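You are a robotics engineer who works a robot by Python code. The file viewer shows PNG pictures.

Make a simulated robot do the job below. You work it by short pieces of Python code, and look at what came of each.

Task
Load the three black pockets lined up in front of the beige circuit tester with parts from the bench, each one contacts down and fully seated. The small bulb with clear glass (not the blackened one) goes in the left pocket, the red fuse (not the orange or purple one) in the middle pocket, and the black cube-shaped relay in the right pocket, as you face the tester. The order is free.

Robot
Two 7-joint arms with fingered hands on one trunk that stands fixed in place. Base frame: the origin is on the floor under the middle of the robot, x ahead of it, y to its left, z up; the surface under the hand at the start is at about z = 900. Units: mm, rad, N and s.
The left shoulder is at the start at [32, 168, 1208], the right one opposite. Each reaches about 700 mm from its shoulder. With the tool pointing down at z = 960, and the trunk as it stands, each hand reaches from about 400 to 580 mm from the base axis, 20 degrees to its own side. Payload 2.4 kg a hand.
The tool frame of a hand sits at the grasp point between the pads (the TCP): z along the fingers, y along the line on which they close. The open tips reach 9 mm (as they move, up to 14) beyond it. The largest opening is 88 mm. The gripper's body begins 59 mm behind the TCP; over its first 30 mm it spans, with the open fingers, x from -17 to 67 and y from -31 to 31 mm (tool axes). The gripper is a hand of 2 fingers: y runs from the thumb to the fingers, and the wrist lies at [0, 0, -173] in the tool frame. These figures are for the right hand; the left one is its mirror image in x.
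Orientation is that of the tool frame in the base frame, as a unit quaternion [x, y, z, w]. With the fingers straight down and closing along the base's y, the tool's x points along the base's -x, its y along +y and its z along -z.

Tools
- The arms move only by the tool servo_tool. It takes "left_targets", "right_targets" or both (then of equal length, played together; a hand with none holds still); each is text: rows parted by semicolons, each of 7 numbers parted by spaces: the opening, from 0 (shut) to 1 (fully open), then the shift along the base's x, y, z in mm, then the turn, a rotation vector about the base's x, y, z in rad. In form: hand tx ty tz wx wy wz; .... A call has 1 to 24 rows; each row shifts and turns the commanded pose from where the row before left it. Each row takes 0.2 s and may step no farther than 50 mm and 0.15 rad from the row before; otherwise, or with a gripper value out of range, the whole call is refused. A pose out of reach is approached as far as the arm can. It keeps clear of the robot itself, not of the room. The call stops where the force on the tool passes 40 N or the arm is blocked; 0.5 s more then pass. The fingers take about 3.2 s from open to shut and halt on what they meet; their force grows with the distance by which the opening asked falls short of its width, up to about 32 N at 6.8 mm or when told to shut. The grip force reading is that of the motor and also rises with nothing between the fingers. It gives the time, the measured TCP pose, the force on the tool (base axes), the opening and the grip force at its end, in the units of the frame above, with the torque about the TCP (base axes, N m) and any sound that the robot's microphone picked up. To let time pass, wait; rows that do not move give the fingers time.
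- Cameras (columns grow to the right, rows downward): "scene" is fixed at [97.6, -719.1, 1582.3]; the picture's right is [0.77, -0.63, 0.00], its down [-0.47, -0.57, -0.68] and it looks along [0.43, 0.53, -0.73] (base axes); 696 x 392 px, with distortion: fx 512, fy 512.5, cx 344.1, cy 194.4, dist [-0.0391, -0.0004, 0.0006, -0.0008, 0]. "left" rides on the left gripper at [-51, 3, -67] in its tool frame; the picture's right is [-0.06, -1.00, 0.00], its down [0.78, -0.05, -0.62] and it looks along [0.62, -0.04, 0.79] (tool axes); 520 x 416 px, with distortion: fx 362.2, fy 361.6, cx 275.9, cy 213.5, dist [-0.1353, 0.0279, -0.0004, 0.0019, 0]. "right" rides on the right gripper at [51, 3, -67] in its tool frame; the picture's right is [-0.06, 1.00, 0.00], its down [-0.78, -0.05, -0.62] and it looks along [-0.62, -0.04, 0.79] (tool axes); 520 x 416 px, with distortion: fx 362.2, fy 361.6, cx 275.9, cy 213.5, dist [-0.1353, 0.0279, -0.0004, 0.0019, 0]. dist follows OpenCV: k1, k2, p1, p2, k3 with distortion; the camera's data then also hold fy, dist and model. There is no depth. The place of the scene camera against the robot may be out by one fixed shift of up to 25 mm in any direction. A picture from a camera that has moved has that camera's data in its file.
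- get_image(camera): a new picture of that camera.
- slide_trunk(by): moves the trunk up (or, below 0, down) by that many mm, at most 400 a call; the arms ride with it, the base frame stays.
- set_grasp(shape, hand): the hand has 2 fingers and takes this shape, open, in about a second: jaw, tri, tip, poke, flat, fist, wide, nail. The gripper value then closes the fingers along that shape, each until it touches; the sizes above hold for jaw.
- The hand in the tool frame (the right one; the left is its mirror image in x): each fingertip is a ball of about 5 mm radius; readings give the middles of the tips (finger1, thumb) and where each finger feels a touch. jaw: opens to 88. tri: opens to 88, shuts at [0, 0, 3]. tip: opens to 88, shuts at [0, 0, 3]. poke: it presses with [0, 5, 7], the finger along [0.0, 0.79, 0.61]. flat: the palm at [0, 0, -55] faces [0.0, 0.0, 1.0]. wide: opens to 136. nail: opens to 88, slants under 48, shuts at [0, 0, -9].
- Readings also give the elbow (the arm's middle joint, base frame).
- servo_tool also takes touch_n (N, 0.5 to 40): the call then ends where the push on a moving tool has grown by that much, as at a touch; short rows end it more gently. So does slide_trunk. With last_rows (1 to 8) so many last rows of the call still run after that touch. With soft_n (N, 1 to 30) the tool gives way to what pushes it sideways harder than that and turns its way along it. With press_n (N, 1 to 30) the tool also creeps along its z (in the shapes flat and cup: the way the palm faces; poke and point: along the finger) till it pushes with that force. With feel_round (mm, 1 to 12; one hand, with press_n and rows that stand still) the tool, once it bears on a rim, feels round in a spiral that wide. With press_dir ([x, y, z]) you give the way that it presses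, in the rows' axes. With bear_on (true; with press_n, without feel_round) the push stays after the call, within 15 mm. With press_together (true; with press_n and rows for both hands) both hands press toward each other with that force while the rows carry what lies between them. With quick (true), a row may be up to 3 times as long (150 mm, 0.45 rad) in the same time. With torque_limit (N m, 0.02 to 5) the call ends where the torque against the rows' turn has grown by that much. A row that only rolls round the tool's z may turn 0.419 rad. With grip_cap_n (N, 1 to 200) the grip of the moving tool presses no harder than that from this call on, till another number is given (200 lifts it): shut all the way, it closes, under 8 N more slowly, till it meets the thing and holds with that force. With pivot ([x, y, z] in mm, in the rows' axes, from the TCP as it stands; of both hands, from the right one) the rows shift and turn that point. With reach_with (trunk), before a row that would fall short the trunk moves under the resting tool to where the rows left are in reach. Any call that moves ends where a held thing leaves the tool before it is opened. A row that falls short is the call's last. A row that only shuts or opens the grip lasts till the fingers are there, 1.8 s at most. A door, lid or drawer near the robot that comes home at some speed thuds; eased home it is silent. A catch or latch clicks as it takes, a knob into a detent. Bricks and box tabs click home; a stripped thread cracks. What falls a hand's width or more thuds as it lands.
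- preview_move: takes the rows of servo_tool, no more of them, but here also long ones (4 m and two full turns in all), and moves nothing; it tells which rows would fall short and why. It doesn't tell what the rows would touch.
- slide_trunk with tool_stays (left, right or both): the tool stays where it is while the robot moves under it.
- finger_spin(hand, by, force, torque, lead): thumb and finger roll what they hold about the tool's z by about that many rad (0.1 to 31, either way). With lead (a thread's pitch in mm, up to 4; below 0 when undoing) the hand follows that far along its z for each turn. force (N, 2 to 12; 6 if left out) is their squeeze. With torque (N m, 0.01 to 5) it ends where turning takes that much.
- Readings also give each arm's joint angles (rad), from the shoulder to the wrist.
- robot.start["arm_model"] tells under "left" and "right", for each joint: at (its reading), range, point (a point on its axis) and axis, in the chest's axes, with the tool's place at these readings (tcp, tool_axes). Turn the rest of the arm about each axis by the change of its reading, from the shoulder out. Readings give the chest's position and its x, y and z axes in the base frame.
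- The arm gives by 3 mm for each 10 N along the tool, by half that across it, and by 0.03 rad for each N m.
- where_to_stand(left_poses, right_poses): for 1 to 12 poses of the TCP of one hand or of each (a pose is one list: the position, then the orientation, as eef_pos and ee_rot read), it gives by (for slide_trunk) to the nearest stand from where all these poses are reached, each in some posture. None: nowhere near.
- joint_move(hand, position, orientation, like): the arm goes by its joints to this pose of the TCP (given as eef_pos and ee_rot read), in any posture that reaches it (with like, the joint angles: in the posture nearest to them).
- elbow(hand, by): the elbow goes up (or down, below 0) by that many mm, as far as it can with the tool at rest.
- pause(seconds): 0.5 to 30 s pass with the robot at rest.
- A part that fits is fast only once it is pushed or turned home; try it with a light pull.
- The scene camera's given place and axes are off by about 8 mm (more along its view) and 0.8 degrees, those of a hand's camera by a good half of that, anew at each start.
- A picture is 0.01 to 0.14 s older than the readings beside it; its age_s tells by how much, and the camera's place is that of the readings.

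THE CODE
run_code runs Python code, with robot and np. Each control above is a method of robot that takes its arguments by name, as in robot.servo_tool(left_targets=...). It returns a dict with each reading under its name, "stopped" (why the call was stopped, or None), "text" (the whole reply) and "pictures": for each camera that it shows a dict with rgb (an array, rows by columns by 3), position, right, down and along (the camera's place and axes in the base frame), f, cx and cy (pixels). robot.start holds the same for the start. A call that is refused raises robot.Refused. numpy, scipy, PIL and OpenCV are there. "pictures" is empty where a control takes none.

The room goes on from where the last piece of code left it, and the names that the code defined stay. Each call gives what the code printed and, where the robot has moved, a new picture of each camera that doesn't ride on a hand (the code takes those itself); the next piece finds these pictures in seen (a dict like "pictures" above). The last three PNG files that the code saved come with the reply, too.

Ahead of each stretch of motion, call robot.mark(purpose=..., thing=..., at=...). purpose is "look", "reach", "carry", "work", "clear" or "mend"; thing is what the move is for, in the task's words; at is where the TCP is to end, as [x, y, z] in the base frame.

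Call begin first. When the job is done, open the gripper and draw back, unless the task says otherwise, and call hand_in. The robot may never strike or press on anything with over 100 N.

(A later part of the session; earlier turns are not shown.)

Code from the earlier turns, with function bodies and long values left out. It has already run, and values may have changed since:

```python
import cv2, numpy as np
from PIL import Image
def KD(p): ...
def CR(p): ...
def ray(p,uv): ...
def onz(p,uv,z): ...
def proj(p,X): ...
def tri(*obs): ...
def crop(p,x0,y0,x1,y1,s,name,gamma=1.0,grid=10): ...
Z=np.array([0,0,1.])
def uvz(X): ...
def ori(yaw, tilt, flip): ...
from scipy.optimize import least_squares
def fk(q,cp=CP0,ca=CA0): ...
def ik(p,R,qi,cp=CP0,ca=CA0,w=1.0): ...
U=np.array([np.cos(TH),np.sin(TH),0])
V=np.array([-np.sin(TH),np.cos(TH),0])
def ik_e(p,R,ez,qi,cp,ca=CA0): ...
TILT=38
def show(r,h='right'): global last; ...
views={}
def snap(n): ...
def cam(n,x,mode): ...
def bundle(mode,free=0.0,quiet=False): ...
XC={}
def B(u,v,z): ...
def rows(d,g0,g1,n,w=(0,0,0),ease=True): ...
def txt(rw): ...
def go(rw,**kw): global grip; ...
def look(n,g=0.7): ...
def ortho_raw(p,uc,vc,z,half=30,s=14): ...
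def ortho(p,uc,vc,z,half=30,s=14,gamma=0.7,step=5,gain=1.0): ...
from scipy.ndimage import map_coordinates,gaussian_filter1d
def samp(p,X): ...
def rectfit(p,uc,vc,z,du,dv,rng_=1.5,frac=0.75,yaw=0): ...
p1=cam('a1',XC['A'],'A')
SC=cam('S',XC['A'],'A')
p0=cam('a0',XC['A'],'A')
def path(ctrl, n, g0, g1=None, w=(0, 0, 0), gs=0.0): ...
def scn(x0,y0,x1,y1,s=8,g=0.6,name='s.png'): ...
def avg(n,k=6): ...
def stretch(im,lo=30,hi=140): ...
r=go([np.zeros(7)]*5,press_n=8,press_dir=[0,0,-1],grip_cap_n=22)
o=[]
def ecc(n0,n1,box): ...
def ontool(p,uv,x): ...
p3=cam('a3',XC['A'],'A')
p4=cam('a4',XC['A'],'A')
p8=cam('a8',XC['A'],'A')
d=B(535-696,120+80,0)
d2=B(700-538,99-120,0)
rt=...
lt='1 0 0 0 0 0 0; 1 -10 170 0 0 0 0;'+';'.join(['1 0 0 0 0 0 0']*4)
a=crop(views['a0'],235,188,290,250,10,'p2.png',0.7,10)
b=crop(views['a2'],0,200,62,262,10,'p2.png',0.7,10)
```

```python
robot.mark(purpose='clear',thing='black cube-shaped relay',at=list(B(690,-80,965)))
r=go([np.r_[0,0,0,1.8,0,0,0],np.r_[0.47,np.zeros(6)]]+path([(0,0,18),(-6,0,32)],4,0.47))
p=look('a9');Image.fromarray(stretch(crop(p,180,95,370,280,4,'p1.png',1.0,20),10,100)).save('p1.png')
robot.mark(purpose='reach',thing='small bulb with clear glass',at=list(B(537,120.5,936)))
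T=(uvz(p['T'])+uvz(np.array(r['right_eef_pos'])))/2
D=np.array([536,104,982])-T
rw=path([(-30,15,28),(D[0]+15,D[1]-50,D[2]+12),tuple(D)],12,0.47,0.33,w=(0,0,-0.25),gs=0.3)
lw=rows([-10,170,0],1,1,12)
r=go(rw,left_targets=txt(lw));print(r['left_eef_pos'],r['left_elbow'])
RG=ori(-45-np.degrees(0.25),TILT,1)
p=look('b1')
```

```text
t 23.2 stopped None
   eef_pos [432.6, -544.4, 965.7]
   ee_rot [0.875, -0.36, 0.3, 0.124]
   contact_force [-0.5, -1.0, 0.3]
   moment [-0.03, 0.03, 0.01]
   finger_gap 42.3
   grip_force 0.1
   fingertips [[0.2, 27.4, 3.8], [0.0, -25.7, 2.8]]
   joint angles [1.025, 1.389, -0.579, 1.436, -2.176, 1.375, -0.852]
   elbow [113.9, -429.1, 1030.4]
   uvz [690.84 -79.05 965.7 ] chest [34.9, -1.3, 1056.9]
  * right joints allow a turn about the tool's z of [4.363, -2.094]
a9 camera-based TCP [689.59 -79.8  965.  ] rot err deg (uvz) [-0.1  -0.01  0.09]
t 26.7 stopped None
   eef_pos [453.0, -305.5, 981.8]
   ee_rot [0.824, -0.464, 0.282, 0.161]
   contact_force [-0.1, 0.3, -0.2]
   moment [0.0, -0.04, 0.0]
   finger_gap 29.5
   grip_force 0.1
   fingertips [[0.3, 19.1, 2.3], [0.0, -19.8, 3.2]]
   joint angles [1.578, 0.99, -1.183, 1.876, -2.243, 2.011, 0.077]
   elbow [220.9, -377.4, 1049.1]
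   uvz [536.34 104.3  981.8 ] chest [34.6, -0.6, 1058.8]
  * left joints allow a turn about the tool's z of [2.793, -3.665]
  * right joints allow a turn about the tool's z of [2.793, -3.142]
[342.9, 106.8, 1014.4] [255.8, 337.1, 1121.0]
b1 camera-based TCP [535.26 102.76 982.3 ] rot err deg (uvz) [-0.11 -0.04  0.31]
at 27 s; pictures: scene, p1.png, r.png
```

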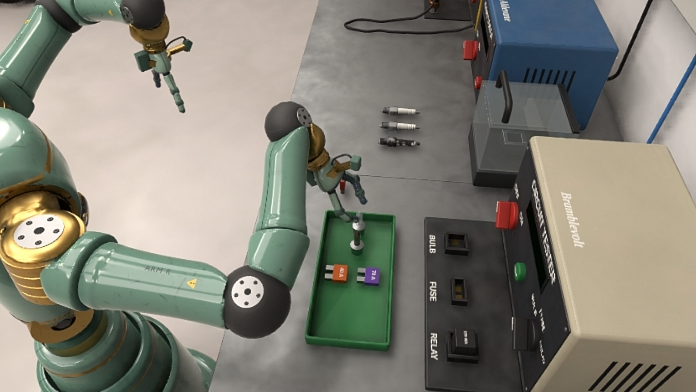

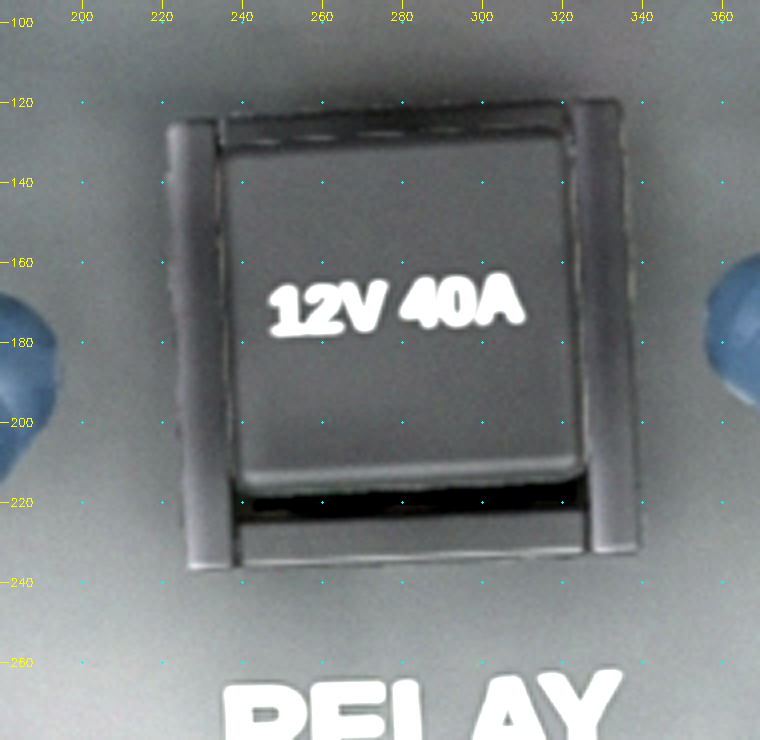

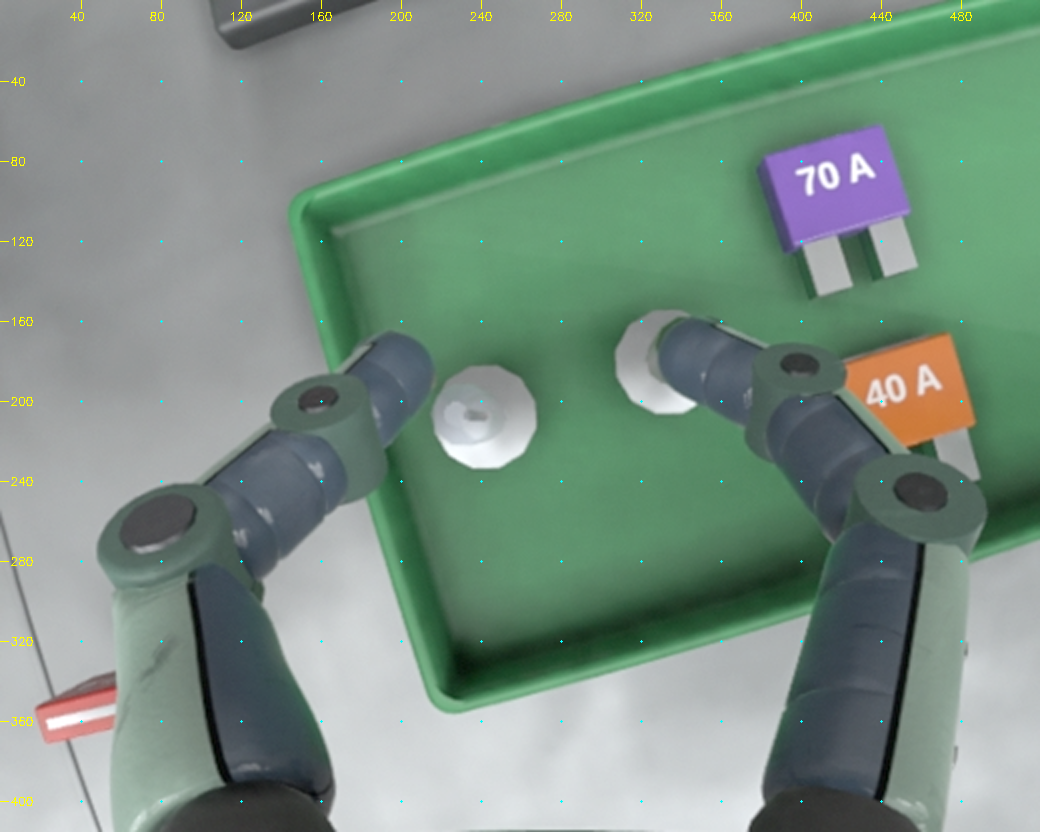

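```python
def circfit(p,uc,vc,z,r0,rg=1.5,angs=None):
    a=np.radians(np.arange(0,360,4) if angs is None else np.array(angs));ds=np.arange(-rg,rg,0.04)
    Q=np.array([uc,vc])+(r0+ds[None,:,None])*np.stack([np.cos(a),np.sin(a)],1)[:,None,:]
    I=samp(p,Q[...,:1]*U+Q[...,1:]*V+z*Z);G=np.linalg.norm(gaussian_filter1d(I,4,axis=1,order=1),axis=2)
    E=Q[np.arange(len(a)),G.argmax(1)]
    r=least_squares(lambda x:np.linalg.norm(E-x[:2],axis=1)-x[2],[uc,vc,r0],loss='cauchy',f_scale=0.2)
    print('circle',r.x,'mad',np.median(np.abs(r.fun)).round(2));return r.x
p=avg('b1');c=uvz(onz(p,(241.5,207.5),920));cb=circfit(p,c[0],c[1],920,11)
print(uvz(p['position']),'tip',uvz(onz(p,(231,208),954)))
Image.fromarray(np.hstack([ortho(p,c[0],c[1],920,18,18,1.3),ortho(p,c[0],c[1],950,18,18,1.3)])).save('p1.png')
# side outline from the start view
def side(p,c,half=18,z0=895,z1=962,s=12):
    d=c-p['position'];d[2]=0;d/=np.linalg.norm(d);t=np.cross(d,Z)
    gx=(np.arange(2*half*s)+.5)/s-half;gz=z1-(np.arange((z1-z0)*s)+.5)/s
    xx,zz=np.meshgrid(gx,gz);X=np.array([c[0],c[1],0])+xx[...,None]*t+zz[...,None]*Z
    m=proj(p,X.reshape(-1,3)).reshape(X.shape[:2]+(2,)).astype(np.float32);im=np.ascontiguousarray(cv2.remap(p['rgb'],m[...,0],m[...,1],cv2.INTER_CUBIC))
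    for z in range(z0,z1,5):
        y=int((z1-z)*s);cv2.putText(im,str(z),(2,y+4),0,0.38,(255,255,0),1)
        for x in range(-half//5*5,half,5): cv2.circle(im,(int((x+half)*s),y),1,(0,255,255),-1)
    return im
Image.fromarray(np.hstack([side(p0,B(538.8,120.2,0)),side(SC,B(538.8,120.2,0))])).save('p2.png')
```

```text
circle [536.97 119.98  11.03] mad 0.1
[ 529.53   99.57 1072.97] tip [536.37 118.87 954.  ]
at 27 s; pictures: p1.png, p2.png
```

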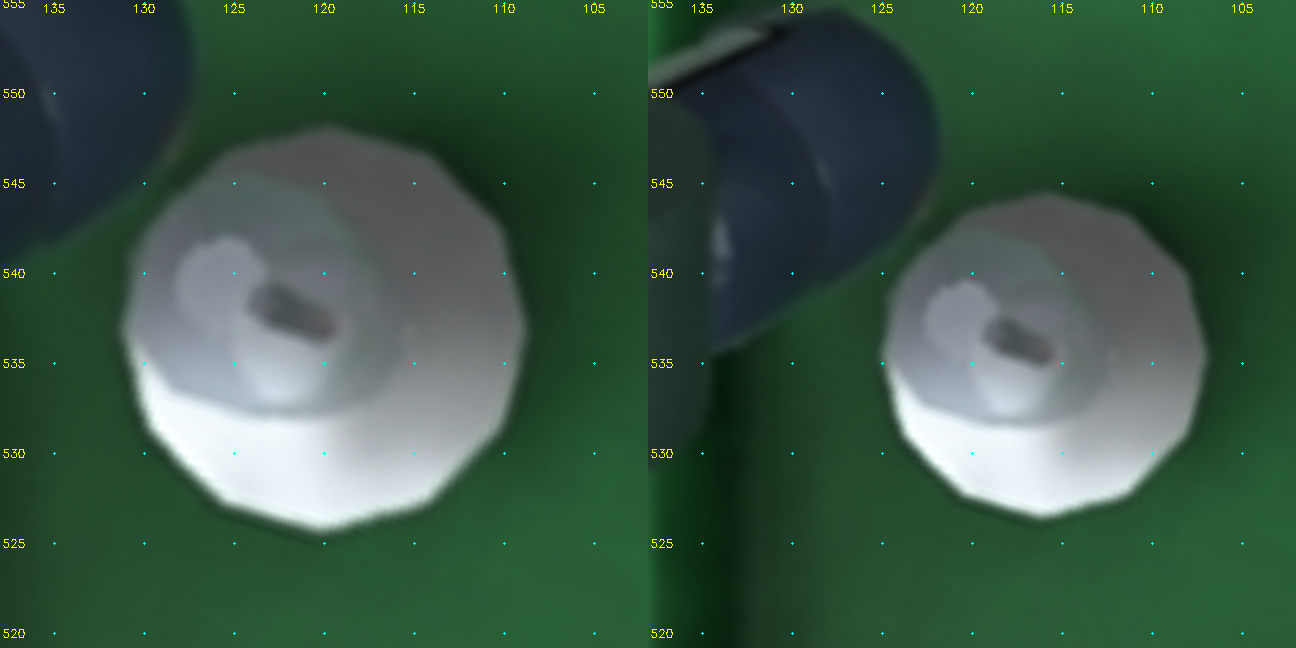

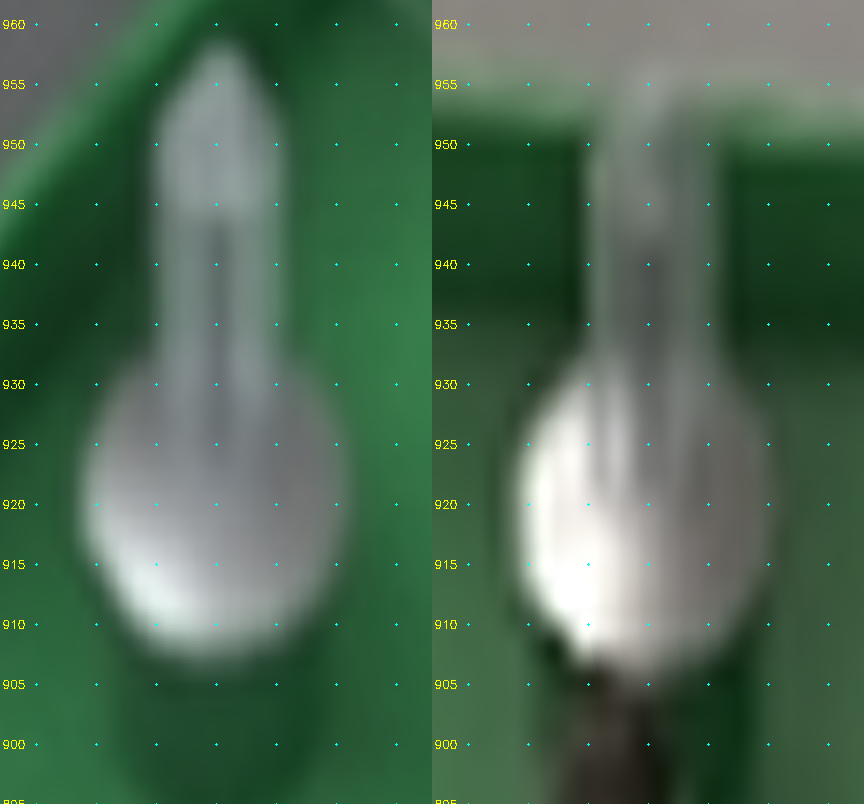

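```python
T=uvz(p['T']);m=(uvz(onz(p,(216,184.5),T[2]-2.2))+uvz(onz(p,(329,177.5),T[2]-2.2)))/2;print(m-T)
D=np.array([cb[0],cb[1],933.5])-m;print(D)
rw=path([(D[0],D[1],-4),(D[0],D[1],-24),tuple(D)],8,0.33,0.28,gs=0.5)
print(np.cumsum([uvz(a[1:4]) for a in rw],0))
r=go(rw)
look('b2');p=avg('b2');T=uvz(p['T'])
c=T+(m-uvz(cam('b1',XC['A'],'A')['T']));cb=circfit(p,c[0],c[1],T[2]-15.7,11,2)
Image.fromarray(np.hstack([ortho(p,c[0],c[1],T[2]-15.7,22,15,1.0),ortho(p,c[0],c[1],T[2]-2.2,22,15,0.8)])).save('p1.png')
```

```text
[ 3.12 -0.34 -2.2 ]
[ -1.41  17.56 -46.6 ]
[[ -0.28   3.49  -0.9 ]
 [ -0.78   9.64  -3.27]
 [ -1.3   16.12  -8.77]
 [ -1.41  17.56 -18.12]
 [ -1.41  17.56 -27.75]
 [ -1.41  17.56 -36.37]
 [ -1.41  17.56 -42.99]
 [ -1.41  17.56 -46.6 ]]
t 28.5 stopped None
   eef_pos [464.6, -292.6, 935.2]
   ee_rot [0.823, -0.465, 0.283, 0.161]
   contact_force [1.2, 0.1, -0.2]
   moment [0.02, 0.01, 0.02]
   finger_gap 25.2
   grip_force 0.1
   fingertips [[0.8, 16.7, 3.3], [-0.2, -18.4, 3.0]]
   joint angles [1.639, 0.965, -1.443, 1.85, -2.227, 1.85, 0.218]
   elbow [227.8, -378.1, 1053.5]
   uvz [535.42 121.62 935.2 ] chest [33.4, -0.6, 1060.0]
  * right joints allow a turn about the tool's z of [2.967, -3.316]
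b2 camera-based TCP [534.38 120.09 934.8 ] rot err deg (uvz) [-0.15 -0.02  0.29]
circle [537.49 118.77  10.96] mad 0.08
at 29 s; pictures: scene, r.png, p1.png
```

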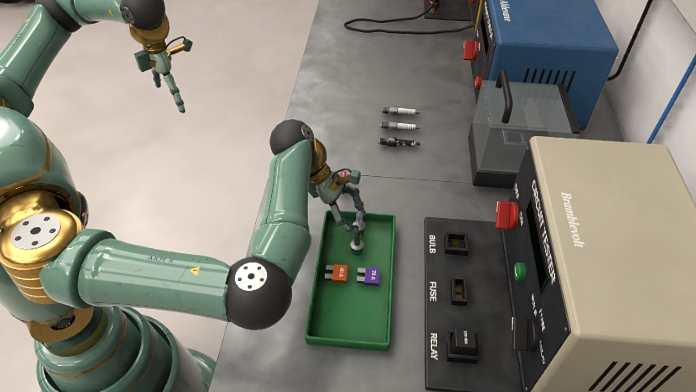

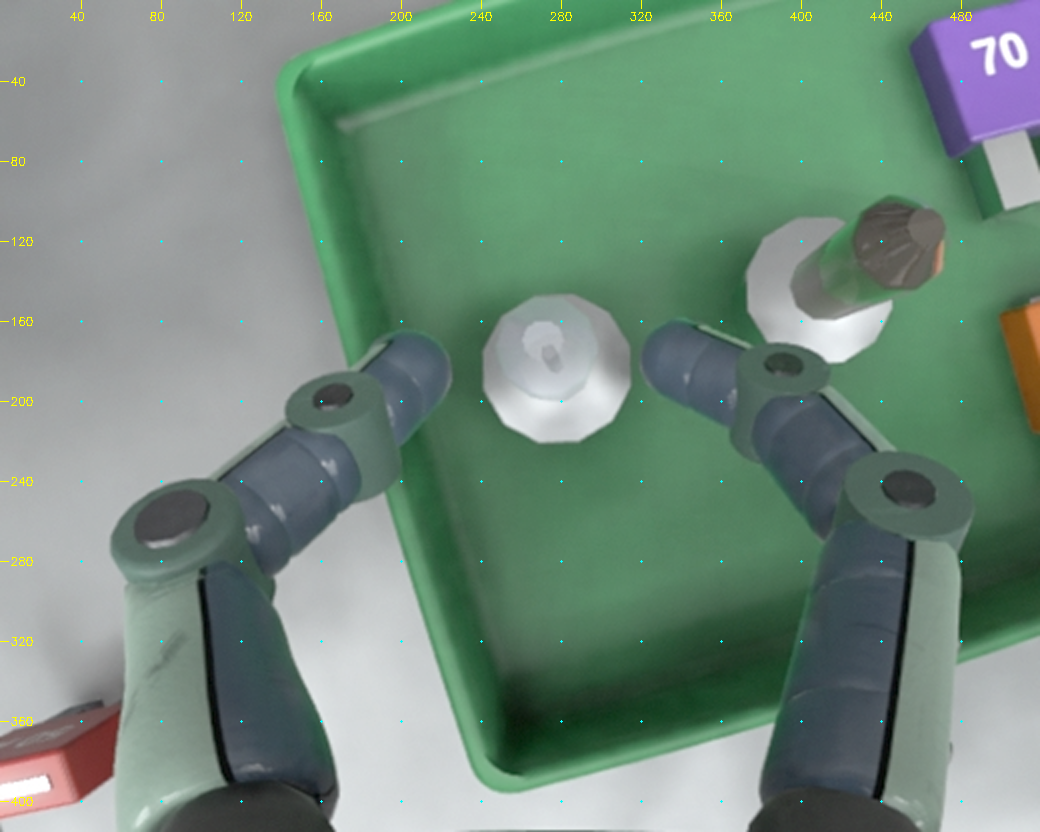

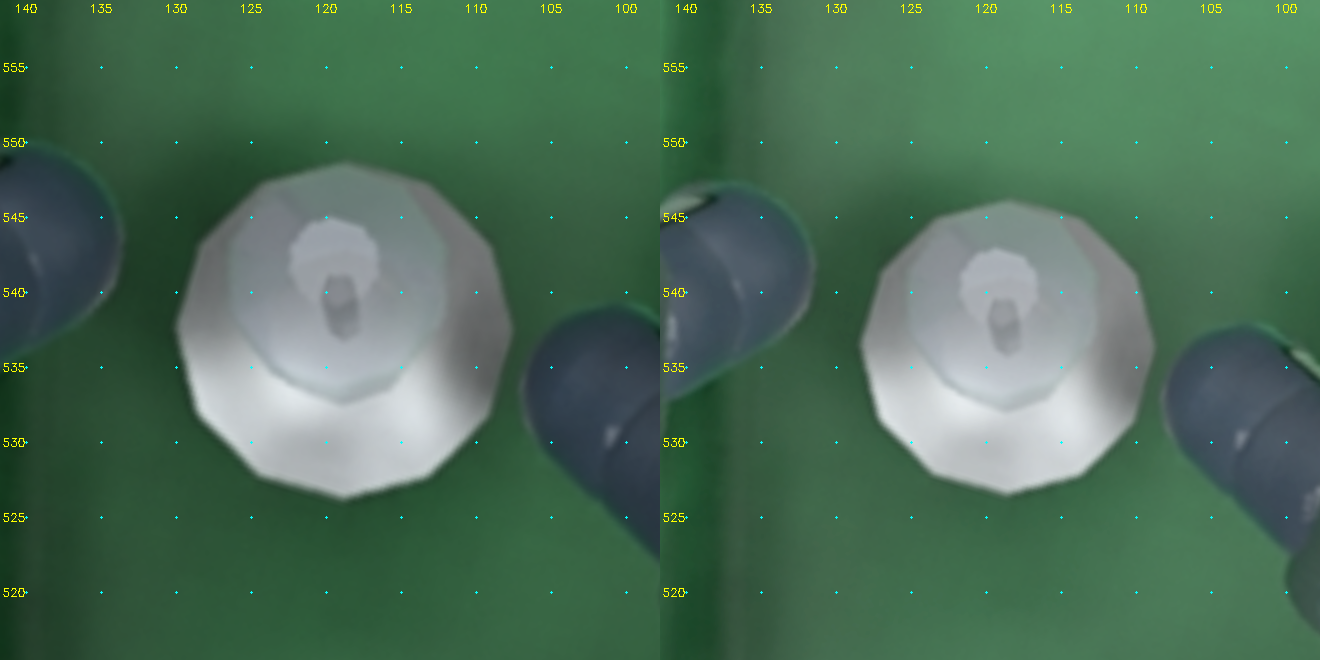

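```python
r=go([np.r_[0.2,B(0.25,-1.0,0),0,0,0],np.zeros(7),np.zeros(7),np.zeros(7)],grip_cap_n=6)
look('b3');p=avg('b3');T=uvz(p['T'])
cb=circfit(p,T[0]+3,T[1]-.3,T[2]-15.7,11,2);print(cb[:2]-T[:2])
Image.fromarray(np.hstack([ortho(p,cb[0],cb[1],T[2]-15.7,22,15,1.0),ortho(p,cb[0],cb[1],T[2]-2.2,22,15,0.8)])).save('p1.png')
```

```text
t 30.2 stopped None
   eef_pos [463.4, -292.8, 935.8]
   ee_rot [0.823, -0.466, 0.282, 0.163]
   contact_force [0.3, 0.8, 0.1]
   moment [-0.04, -0.01, 0.0]
   finger_gap 7.5
   grip_force 6.4
   fingertips [[-0.5, 9.2, 2.5], [0.2, -7.3, 2.6]]
   joint angles [1.637, 0.97, -1.442, 1.852, -2.229, 1.848, 0.216]
   elbow [227.8, -378.1, 1053.5]
   uvz [534.71 120.63 935.8 ] chest [33.4, -0.6, 1060.0]
  * left_mean force [-0.06, 0.19, 0.06]
  * right_mean force [0.0, 0.07, 0.49]
  * right_touch [[0.0, 5.8, 3.7], [1.2, -3.7, 1.8]]
  * right joints allow a turn about the tool's z of [2.967, -3.316]
b3 camera-based TCP [534.64 119.27 934.4 ] rot err deg (uvz) [-0.19 -0.05  0.31]
circle [536.37 118.57  11.11] mad 0.14
[ 1.73 -0.7 ]
at 30 s; pictures: scene, r.png, p1.png
```

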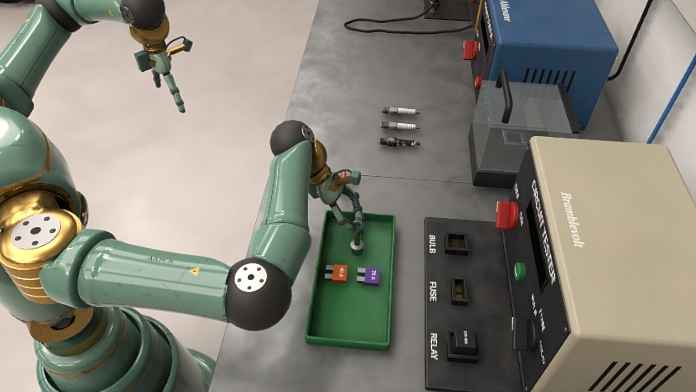

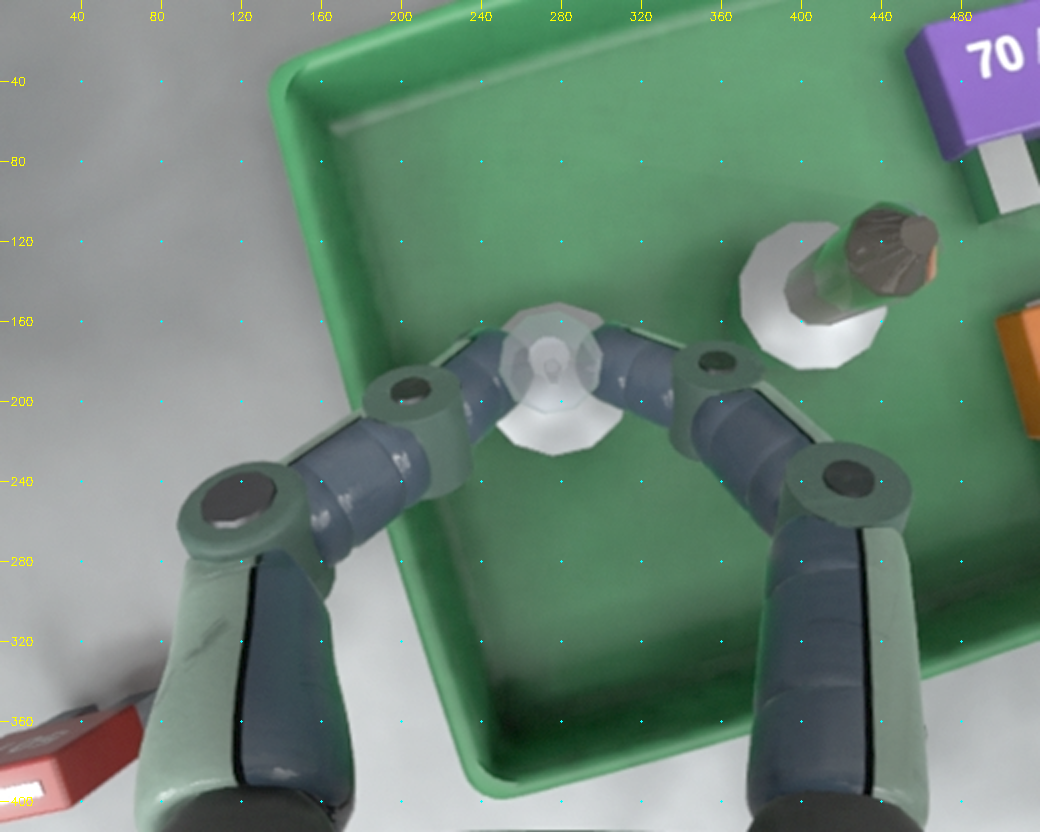

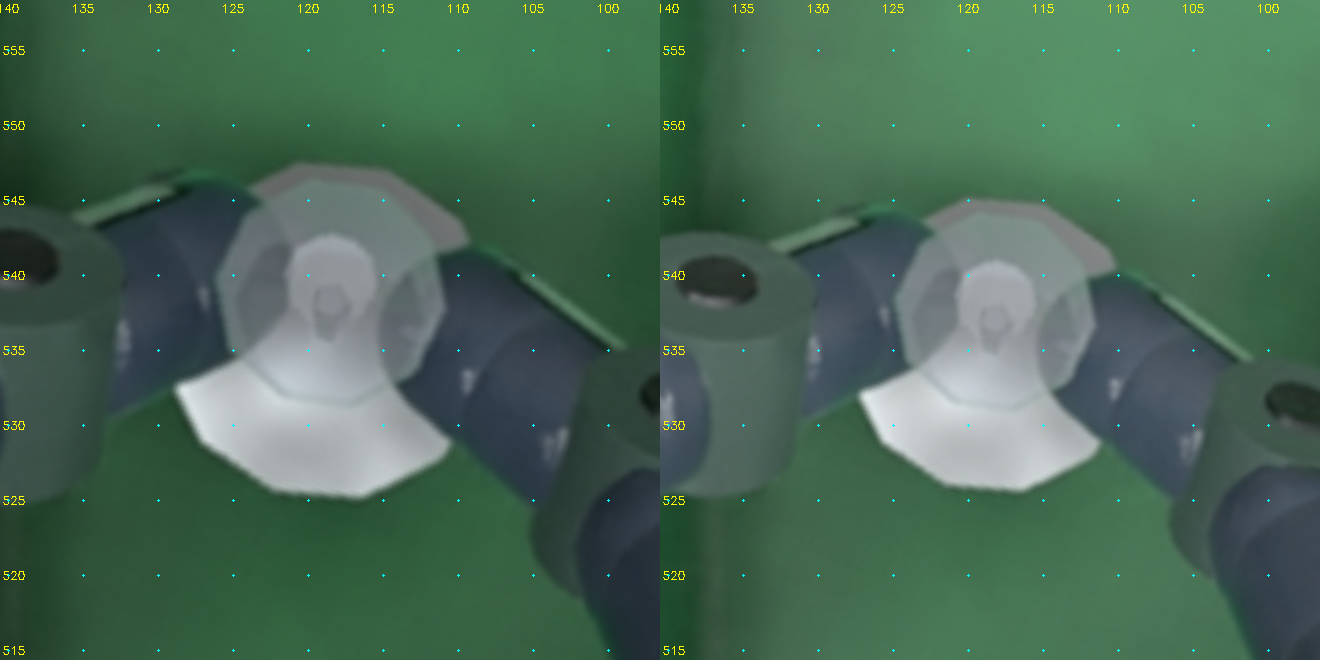

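```python
robot.mark(purpose='carry',thing='small bulb with clear glass',at=list(B(698,101,941)))
r=go(path([(0,0,20),(0,0,40),(70,-8,38),(134,-19,29)],12,0))
look('b4');p=avg('b4');T=uvz(p['T'])
cb=circfit(p,T[0]+1.7,T[1]-.7,T[2]-15.7,11,1.5,list(range(-50,20,3))+list(range(120,230,3)));print(cb[:2]-T[:2])
Image.fromarray(np.hstack([ortho(p,cb[0],cb[1],T[2]-15.7,25,13,1.0),ortho(p,700,100,923,25,13,0.6)])).save('p1.png')
```

```text
t 33.1 stopped None
   eef_pos [544.7, -400.4, 964.2]
   ee_rot [0.823, -0.466, 0.282, 0.163]
   contact_force [0.9, -0.5, 0.6]
   moment [0.0, -0.02, -0.03]
   finger_gap 7.5
   grip_force 6.0
   fingertips [[-0.5, 9.2, 2.5], [0.2, -7.3, 2.6]]
   joint angles [1.71, 0.883, -1.421, 1.203, -2.267, 1.559, -0.274]
   elbow [245.2, -361.2, 1066.5]
   uvz [668.29 102.04 964.2 ] chest [33.6, -0.8, 1060.0]
  * right_touch [[0.4, 6.3, 2.6], [-0.2, -4.0, 2.4]]
  * right joints allow a turn about the tool's z of [3.491, -2.793]
b4 camera-based TCP [669.17 102.08 964.69] rot err deg (uvz) [-0.19  0.07  0.22]
circle [670.85 101.35  11.14] mad 0.11
[ 1.68 -0.73]
at 33 s; pictures: scene, r.png, p1.png
```

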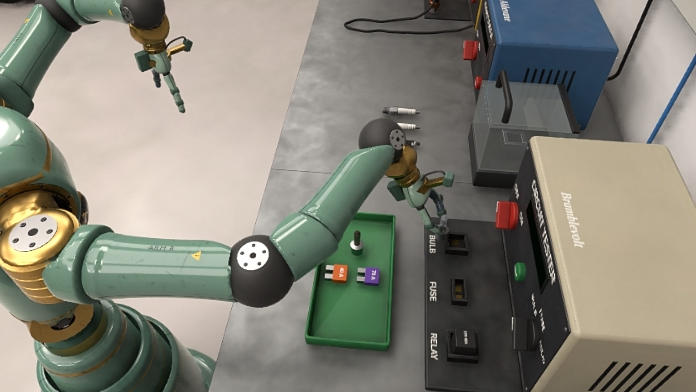

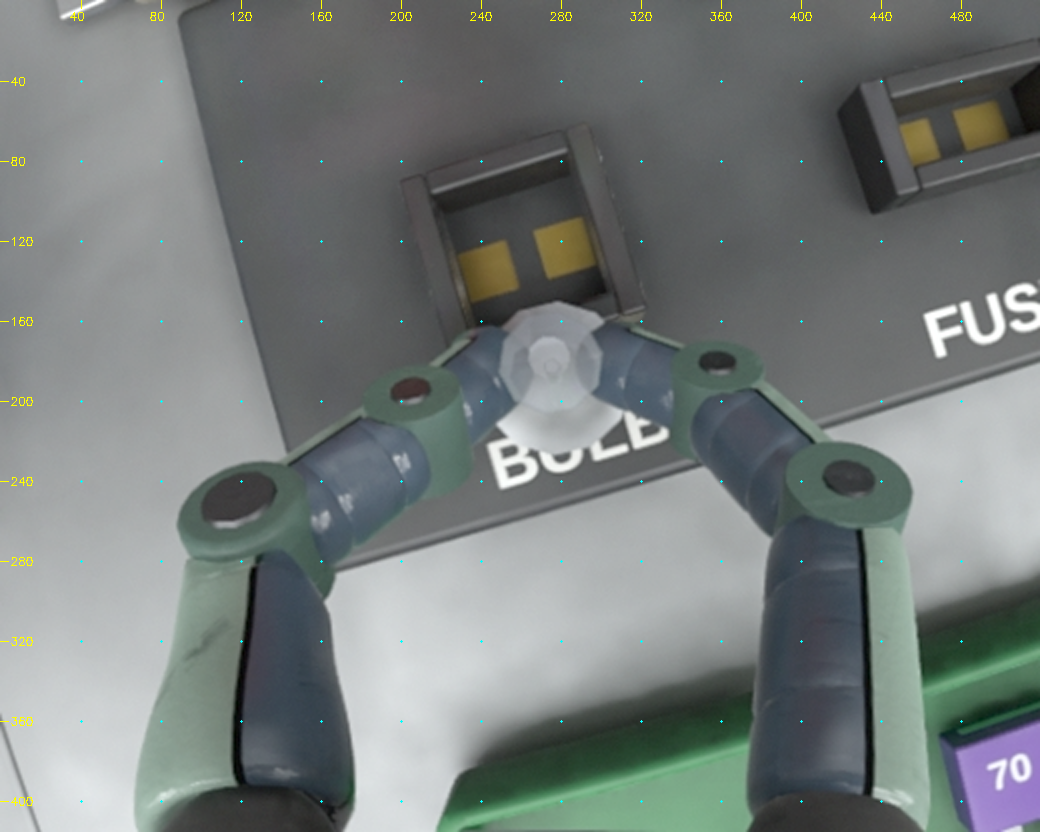

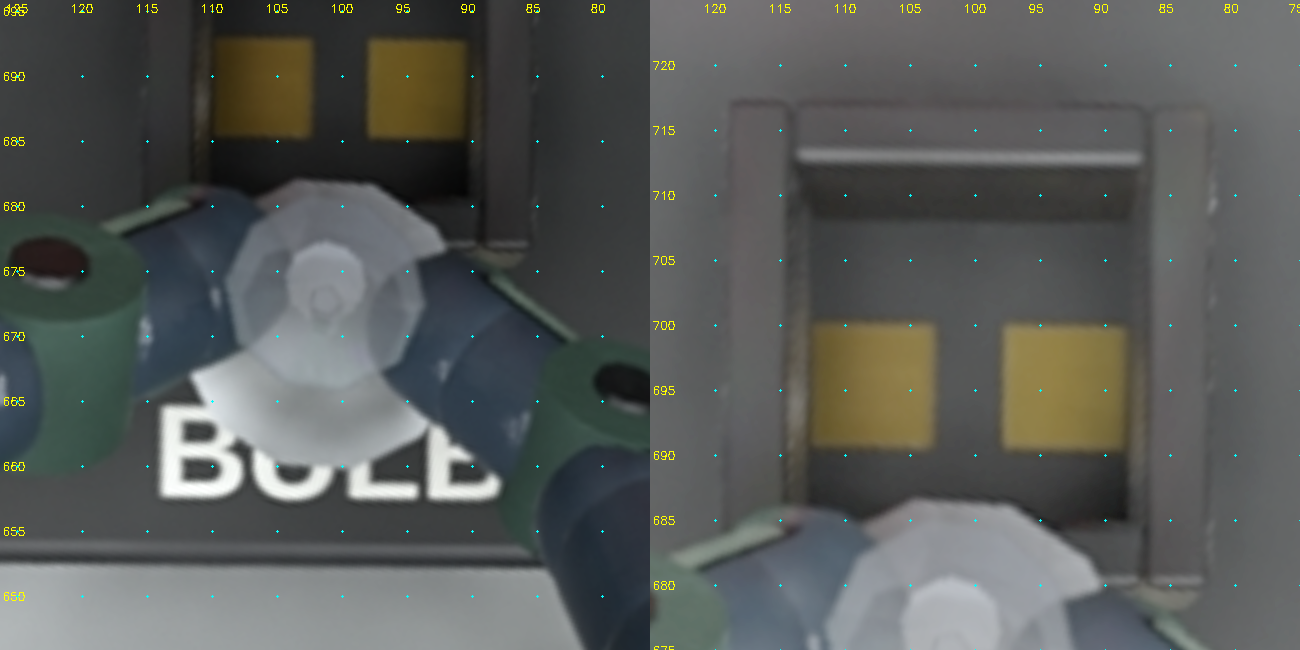

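```python
r=go(path([(27.5,-0.85,0),(27.5,-0.85,-6)],5,0))
p=look('b5');T=uvz(p['T'])
a=ortho(p,T[0]+1.7,T[1]-.7,923,25,13,0.7);cv2.rectangle(a,(85,85),(565,565),(255,0,0),1)
rw=[np.r_[0,0,0,-d,0,0,0] for d in (3,4,4,3,1.5,1,1,1,0.7)]
r=go(rw,touch_n=2.5)
look('b6');p=avg('b6');T=uvz(p['T'])
cb=circfit(p,T[0]+1.7,T[1]-.7,T[2]-15.7,11,1.5,list(range(-50,20,3))+list(range(120,230,3)));print(cb[:2]-T[:2])
b=ortho(p,T[0]+1.7,T[1]-.7,923,25,13,0.7);cv2.rectangle(b,(85,85),(565,565),(255,0,0),1)
Image.fromarray(np.hstack([a,b])).save('p1.png')
_=scn(420,195,500,270,10)
```

```text
t 34.5 stopped None
   eef_pos [564.8, -420.9, 958.2]
   ee_rot [0.823, -0.466, 0.282, 0.163]
   contact_force [-0.2, 0.2, -0.2]
   moment [0.03, 0.01, -0.01]
   finger_gap 7.5
   grip_force 5.8
   fingertips [[-0.5, 9.2, 2.5], [0.2, -7.3, 2.6]]
   joint angles [1.707, 0.808, -1.422, 0.986, -2.269, 1.459, -0.377]
   elbow [257.1, -345.6, 1065.9]
   uvz [697.   101.75 958.2 ] chest [33.7, -0.8, 1060.0]
  * right_touch [[-0.3, 6.9, 2.7], [0.2, -3.7, 2.2]]
  * right joints allow a turn about the tool's z of [3.665, -2.618]
b5 camera-based TCP [696.13 100.22 958.19] rot err deg (uvz) [-0.2   0.1   0.25]
t 36.6 stopped stopped in row 8 (right hand): the force on the tool changed by as much as was asked; the commanded pose now lies on the row's line, as far along as the tool got
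   eef_pos [563.9, -422.6, 942.8]
   ee_rot [0.823, -0.466, 0.282, 0.163]
   contact_force [-0.2, 0.1, 1.9]
   moment [0.0, 0.0, 0.02]
   finger_gap 8.2
   grip_force 6.0
   fingertips [[-0.5, 9.2, 2.5], [0.2, -7.3, 2.6]]
   joint angles [1.672, 0.813, -1.426, 0.993, -2.276, 1.431, -0.354]
   elbow [257.5, -346.7, 1056.7]
   uvz [697.56  99.91 942.8 ] chest [33.6, -0.7, 1060.0]
  * right_touch [[0.1, 6.1, 2.3], [0.0, -3.8, 1.9]]
  * right joints allow a turn about the tool's z of [3.491, -2.618]
  * stopped in row 8 (right hand) the force on the tool changed by as much as was asked; the commanded pose now lies on the row's line, as far along as the tool got
b6 camera-based TCP [697.18 100.51 942.2 ] rot err deg (uvz) [-0.19 -0.03  0.24]
circle [698.71  99.63  11.15] mad 0.09
[ 1.53 -0.88]
at 37 s; pictures: scene, r.png, p1.png, s.png
```

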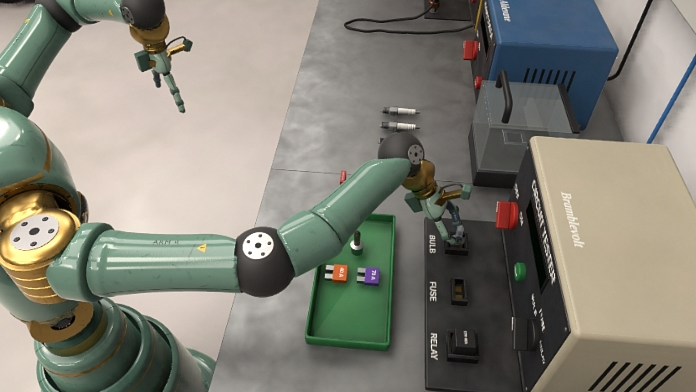

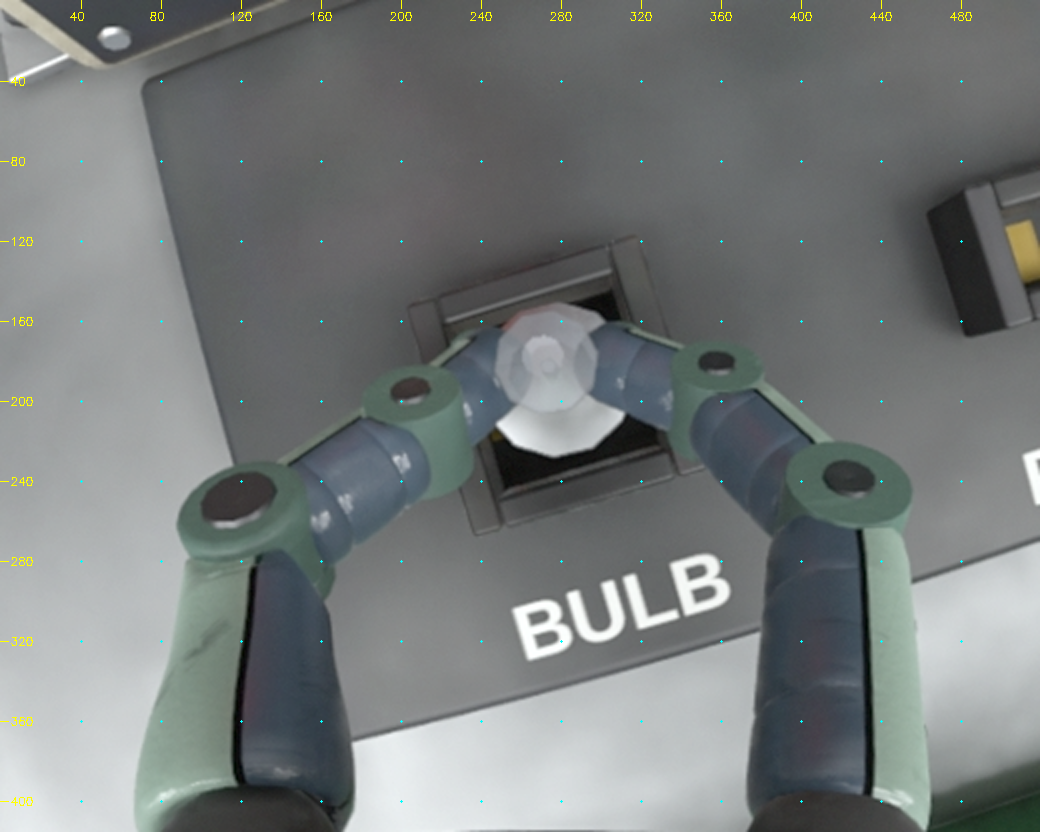

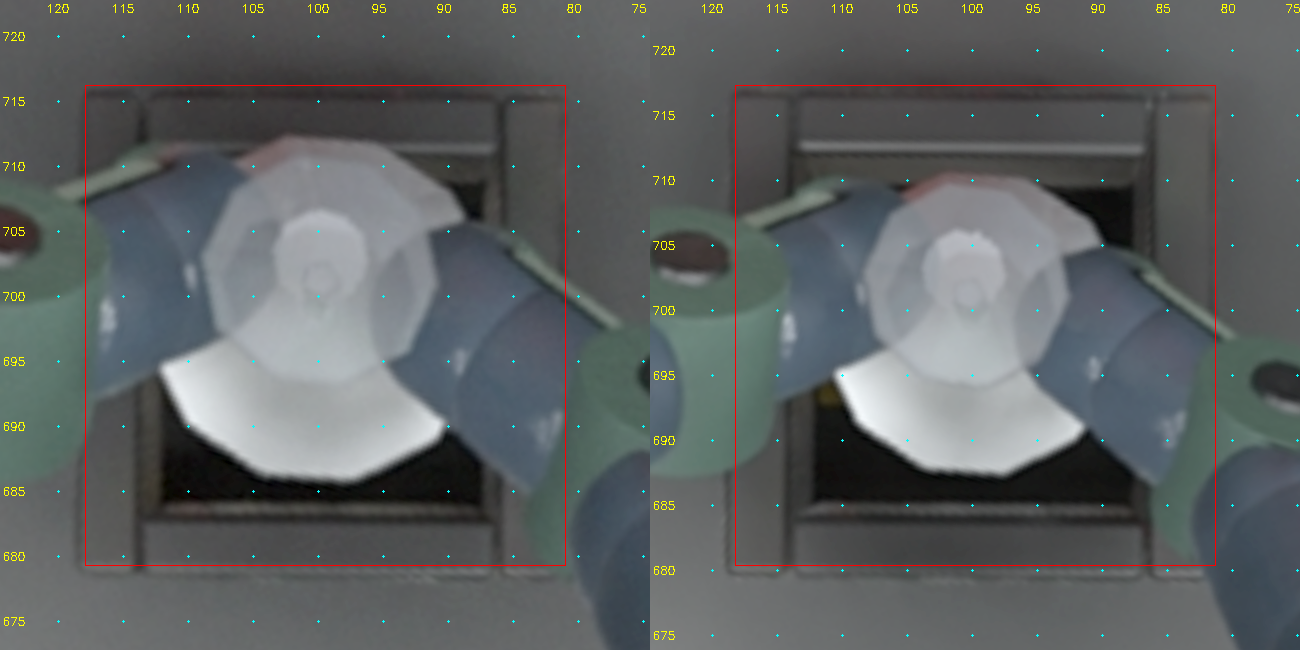

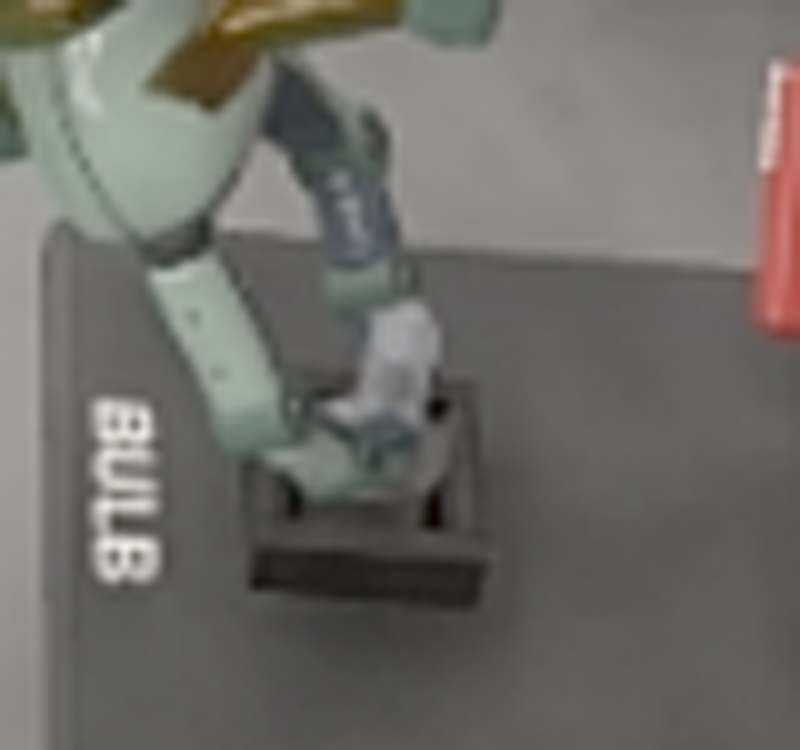

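```python
X,e=tri((SC,(342.7,176)),(p0,(350.2,253.7)));print(uvz(X),e);c=uvz(X)
o=[ortho(cam(n,XC['A'],'A'),c[0],c[1],934,28,8,0.9) for n in ('S','a0','a1','b1','b2','b3')]
Image.fromarray(np.vstack([np.hstack(o[:3]),np.hstack(o[3:])])).save('p1.png')
d=B(c[0]-2-697,c[1]-100,0);d2=B(698-c[0],10-c[1],0)
rt='0.5 0 0 42 0 0 0; 0.5 %f %f -28 0 0 0.25; 0.5 0 0 -28 0 0 0; 0.5 0 0 35 0 0 0; 0.5 %f %f 0 0 0 0; 0.5 0 0 -25 0 0 0'%(d[0],d[1],d2[0],d2[1])
print(robot.preview_move(right_targets=rt)['text'])
```

```text
[503.51 220.41 931.99] [0.09, 0.09]
every row is in reach
right fingertips at the last pose, as now bent (base frame): [[494.0, -492.0, 936.0], [506.0, -481.0, 936.0]]
at 37 s; pictures: scene, p1.png
```

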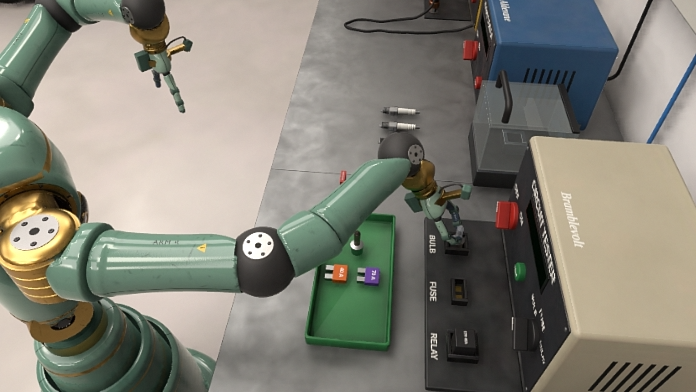

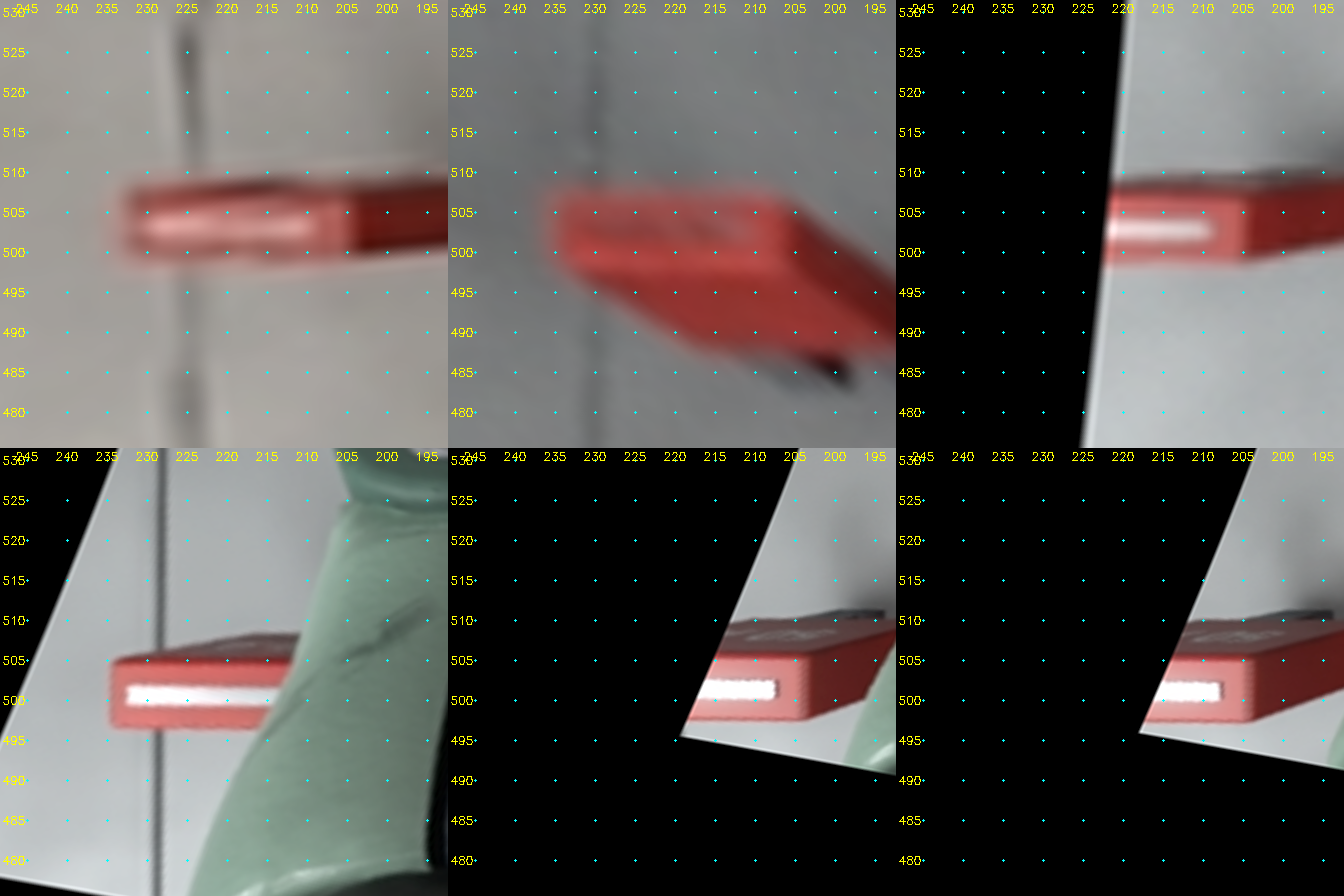

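```python
robot.mark(purpose='clear',thing='small bulb with clear glass',at=list(B(680,104,975)))
r=go([np.r_[0.33,0,0,0.4,0,0,0],np.r_[0.33,np.zeros(6)]]+path([(0,0,18),(-18,4.6,30)],4,0.33))
look('b7');p=avg('b7');cb=circfit(p,698.5,100,927,11,2.5)
Image.fromarray(np.hstack([ortho(p,698,100,923,25,13,0.7),ortho(p,698,100,961,25,13,0.7)])).save('p1.png')
print('gap',r['right_finger_gap'])
robot.mark(purpose='reach',thing='red fuse',at=list(B(500,219,930)))
T=(uvz(p['T'])+uvz(np.array(r['right_eef_pos'])))/2
D=np.array([499.5,219,952])-T
r=go(path([(-40,12,4),(D[0]+10,D[1]-6,D[2]+10),tuple(D)],11,0.33,0.55,w=(0,0,0.25-0.012),gs=0.2))
RG=ori(-45-np.degrees(0.012),TILT,1)
look('f1');p=avg('f1');T=uvz(p['T'])
Image.fromarray(ortho(p,502,219,934,32,14,0.9)).save('p2.png')
rectfit(p,502,219,934,9,29,3)
```

```text
t 39.1 stopped None
   eef_pos [556.3, -406.6, 974.3]
   ee_rot [0.823, -0.465, 0.282, 0.162]
   contact_force [-0.6, 0.4, 0.6]
   moment [0.02, 0.0, 0.0]
   finger_gap 30.0
   grip_force 0.1
   fingertips [[0.2, 20.5, 2.7], [0.3, -19.1, 3.1]]
   joint angles [1.73, 0.836, -1.415, 1.094, -2.267, 1.534, -0.332]
   elbow [252.9, -347.8, 1070.8]
   uvz [680.87 105.85 974.3 ] chest [33.6, -0.8, 1060.0]
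  * right joints allow a turn about the tool's z of [3.491, -2.793]
b7 camera-based TCP [680.34 104.31 973.2 ] rot err deg (uvz) [-0.11 -0.03  0.23]
circle [698.67  98.97  11.19] mad 0.1
gap 30.0
t 41.6 stopped None
   eef_pos [506.7, -197.0, 950.7]
   ee_rot [0.872, -0.366, 0.3, 0.127]
   contact_force [0.2, 0.5, -0.5]
   moment [-0.02, -0.01, 0.02]
   finger_gap 47.9
   grip_force 0.0
   fingertips [[0.3, 30.0, 3.3], [-0.2, -30.4, 2.4]]
   joint angles [1.66, 0.681, -1.41, 1.71, -2.244, 1.836, 0.112]
   elbow [277.8, -318.1, 1054.2]
   uvz [497.59 218.99 950.7 ] chest [33.7, -0.2, 1060.0]
  * right joints allow a turn about the tool's z of [2.967, -3.316]
f1 camera-based TCP [499.47 220.03 950.7 ] rot err deg (uvz) [-0.02  0.   -0.02]
centre [502.27 220.35] size u,v 8.35 28.24 yaws [-0.87, -2.83, -0.31, -0.55] sd [0.02, 0.14, 0.02, 0.02]
at 42 s; pictures: scene, p1.png, r.png, p2.png
```

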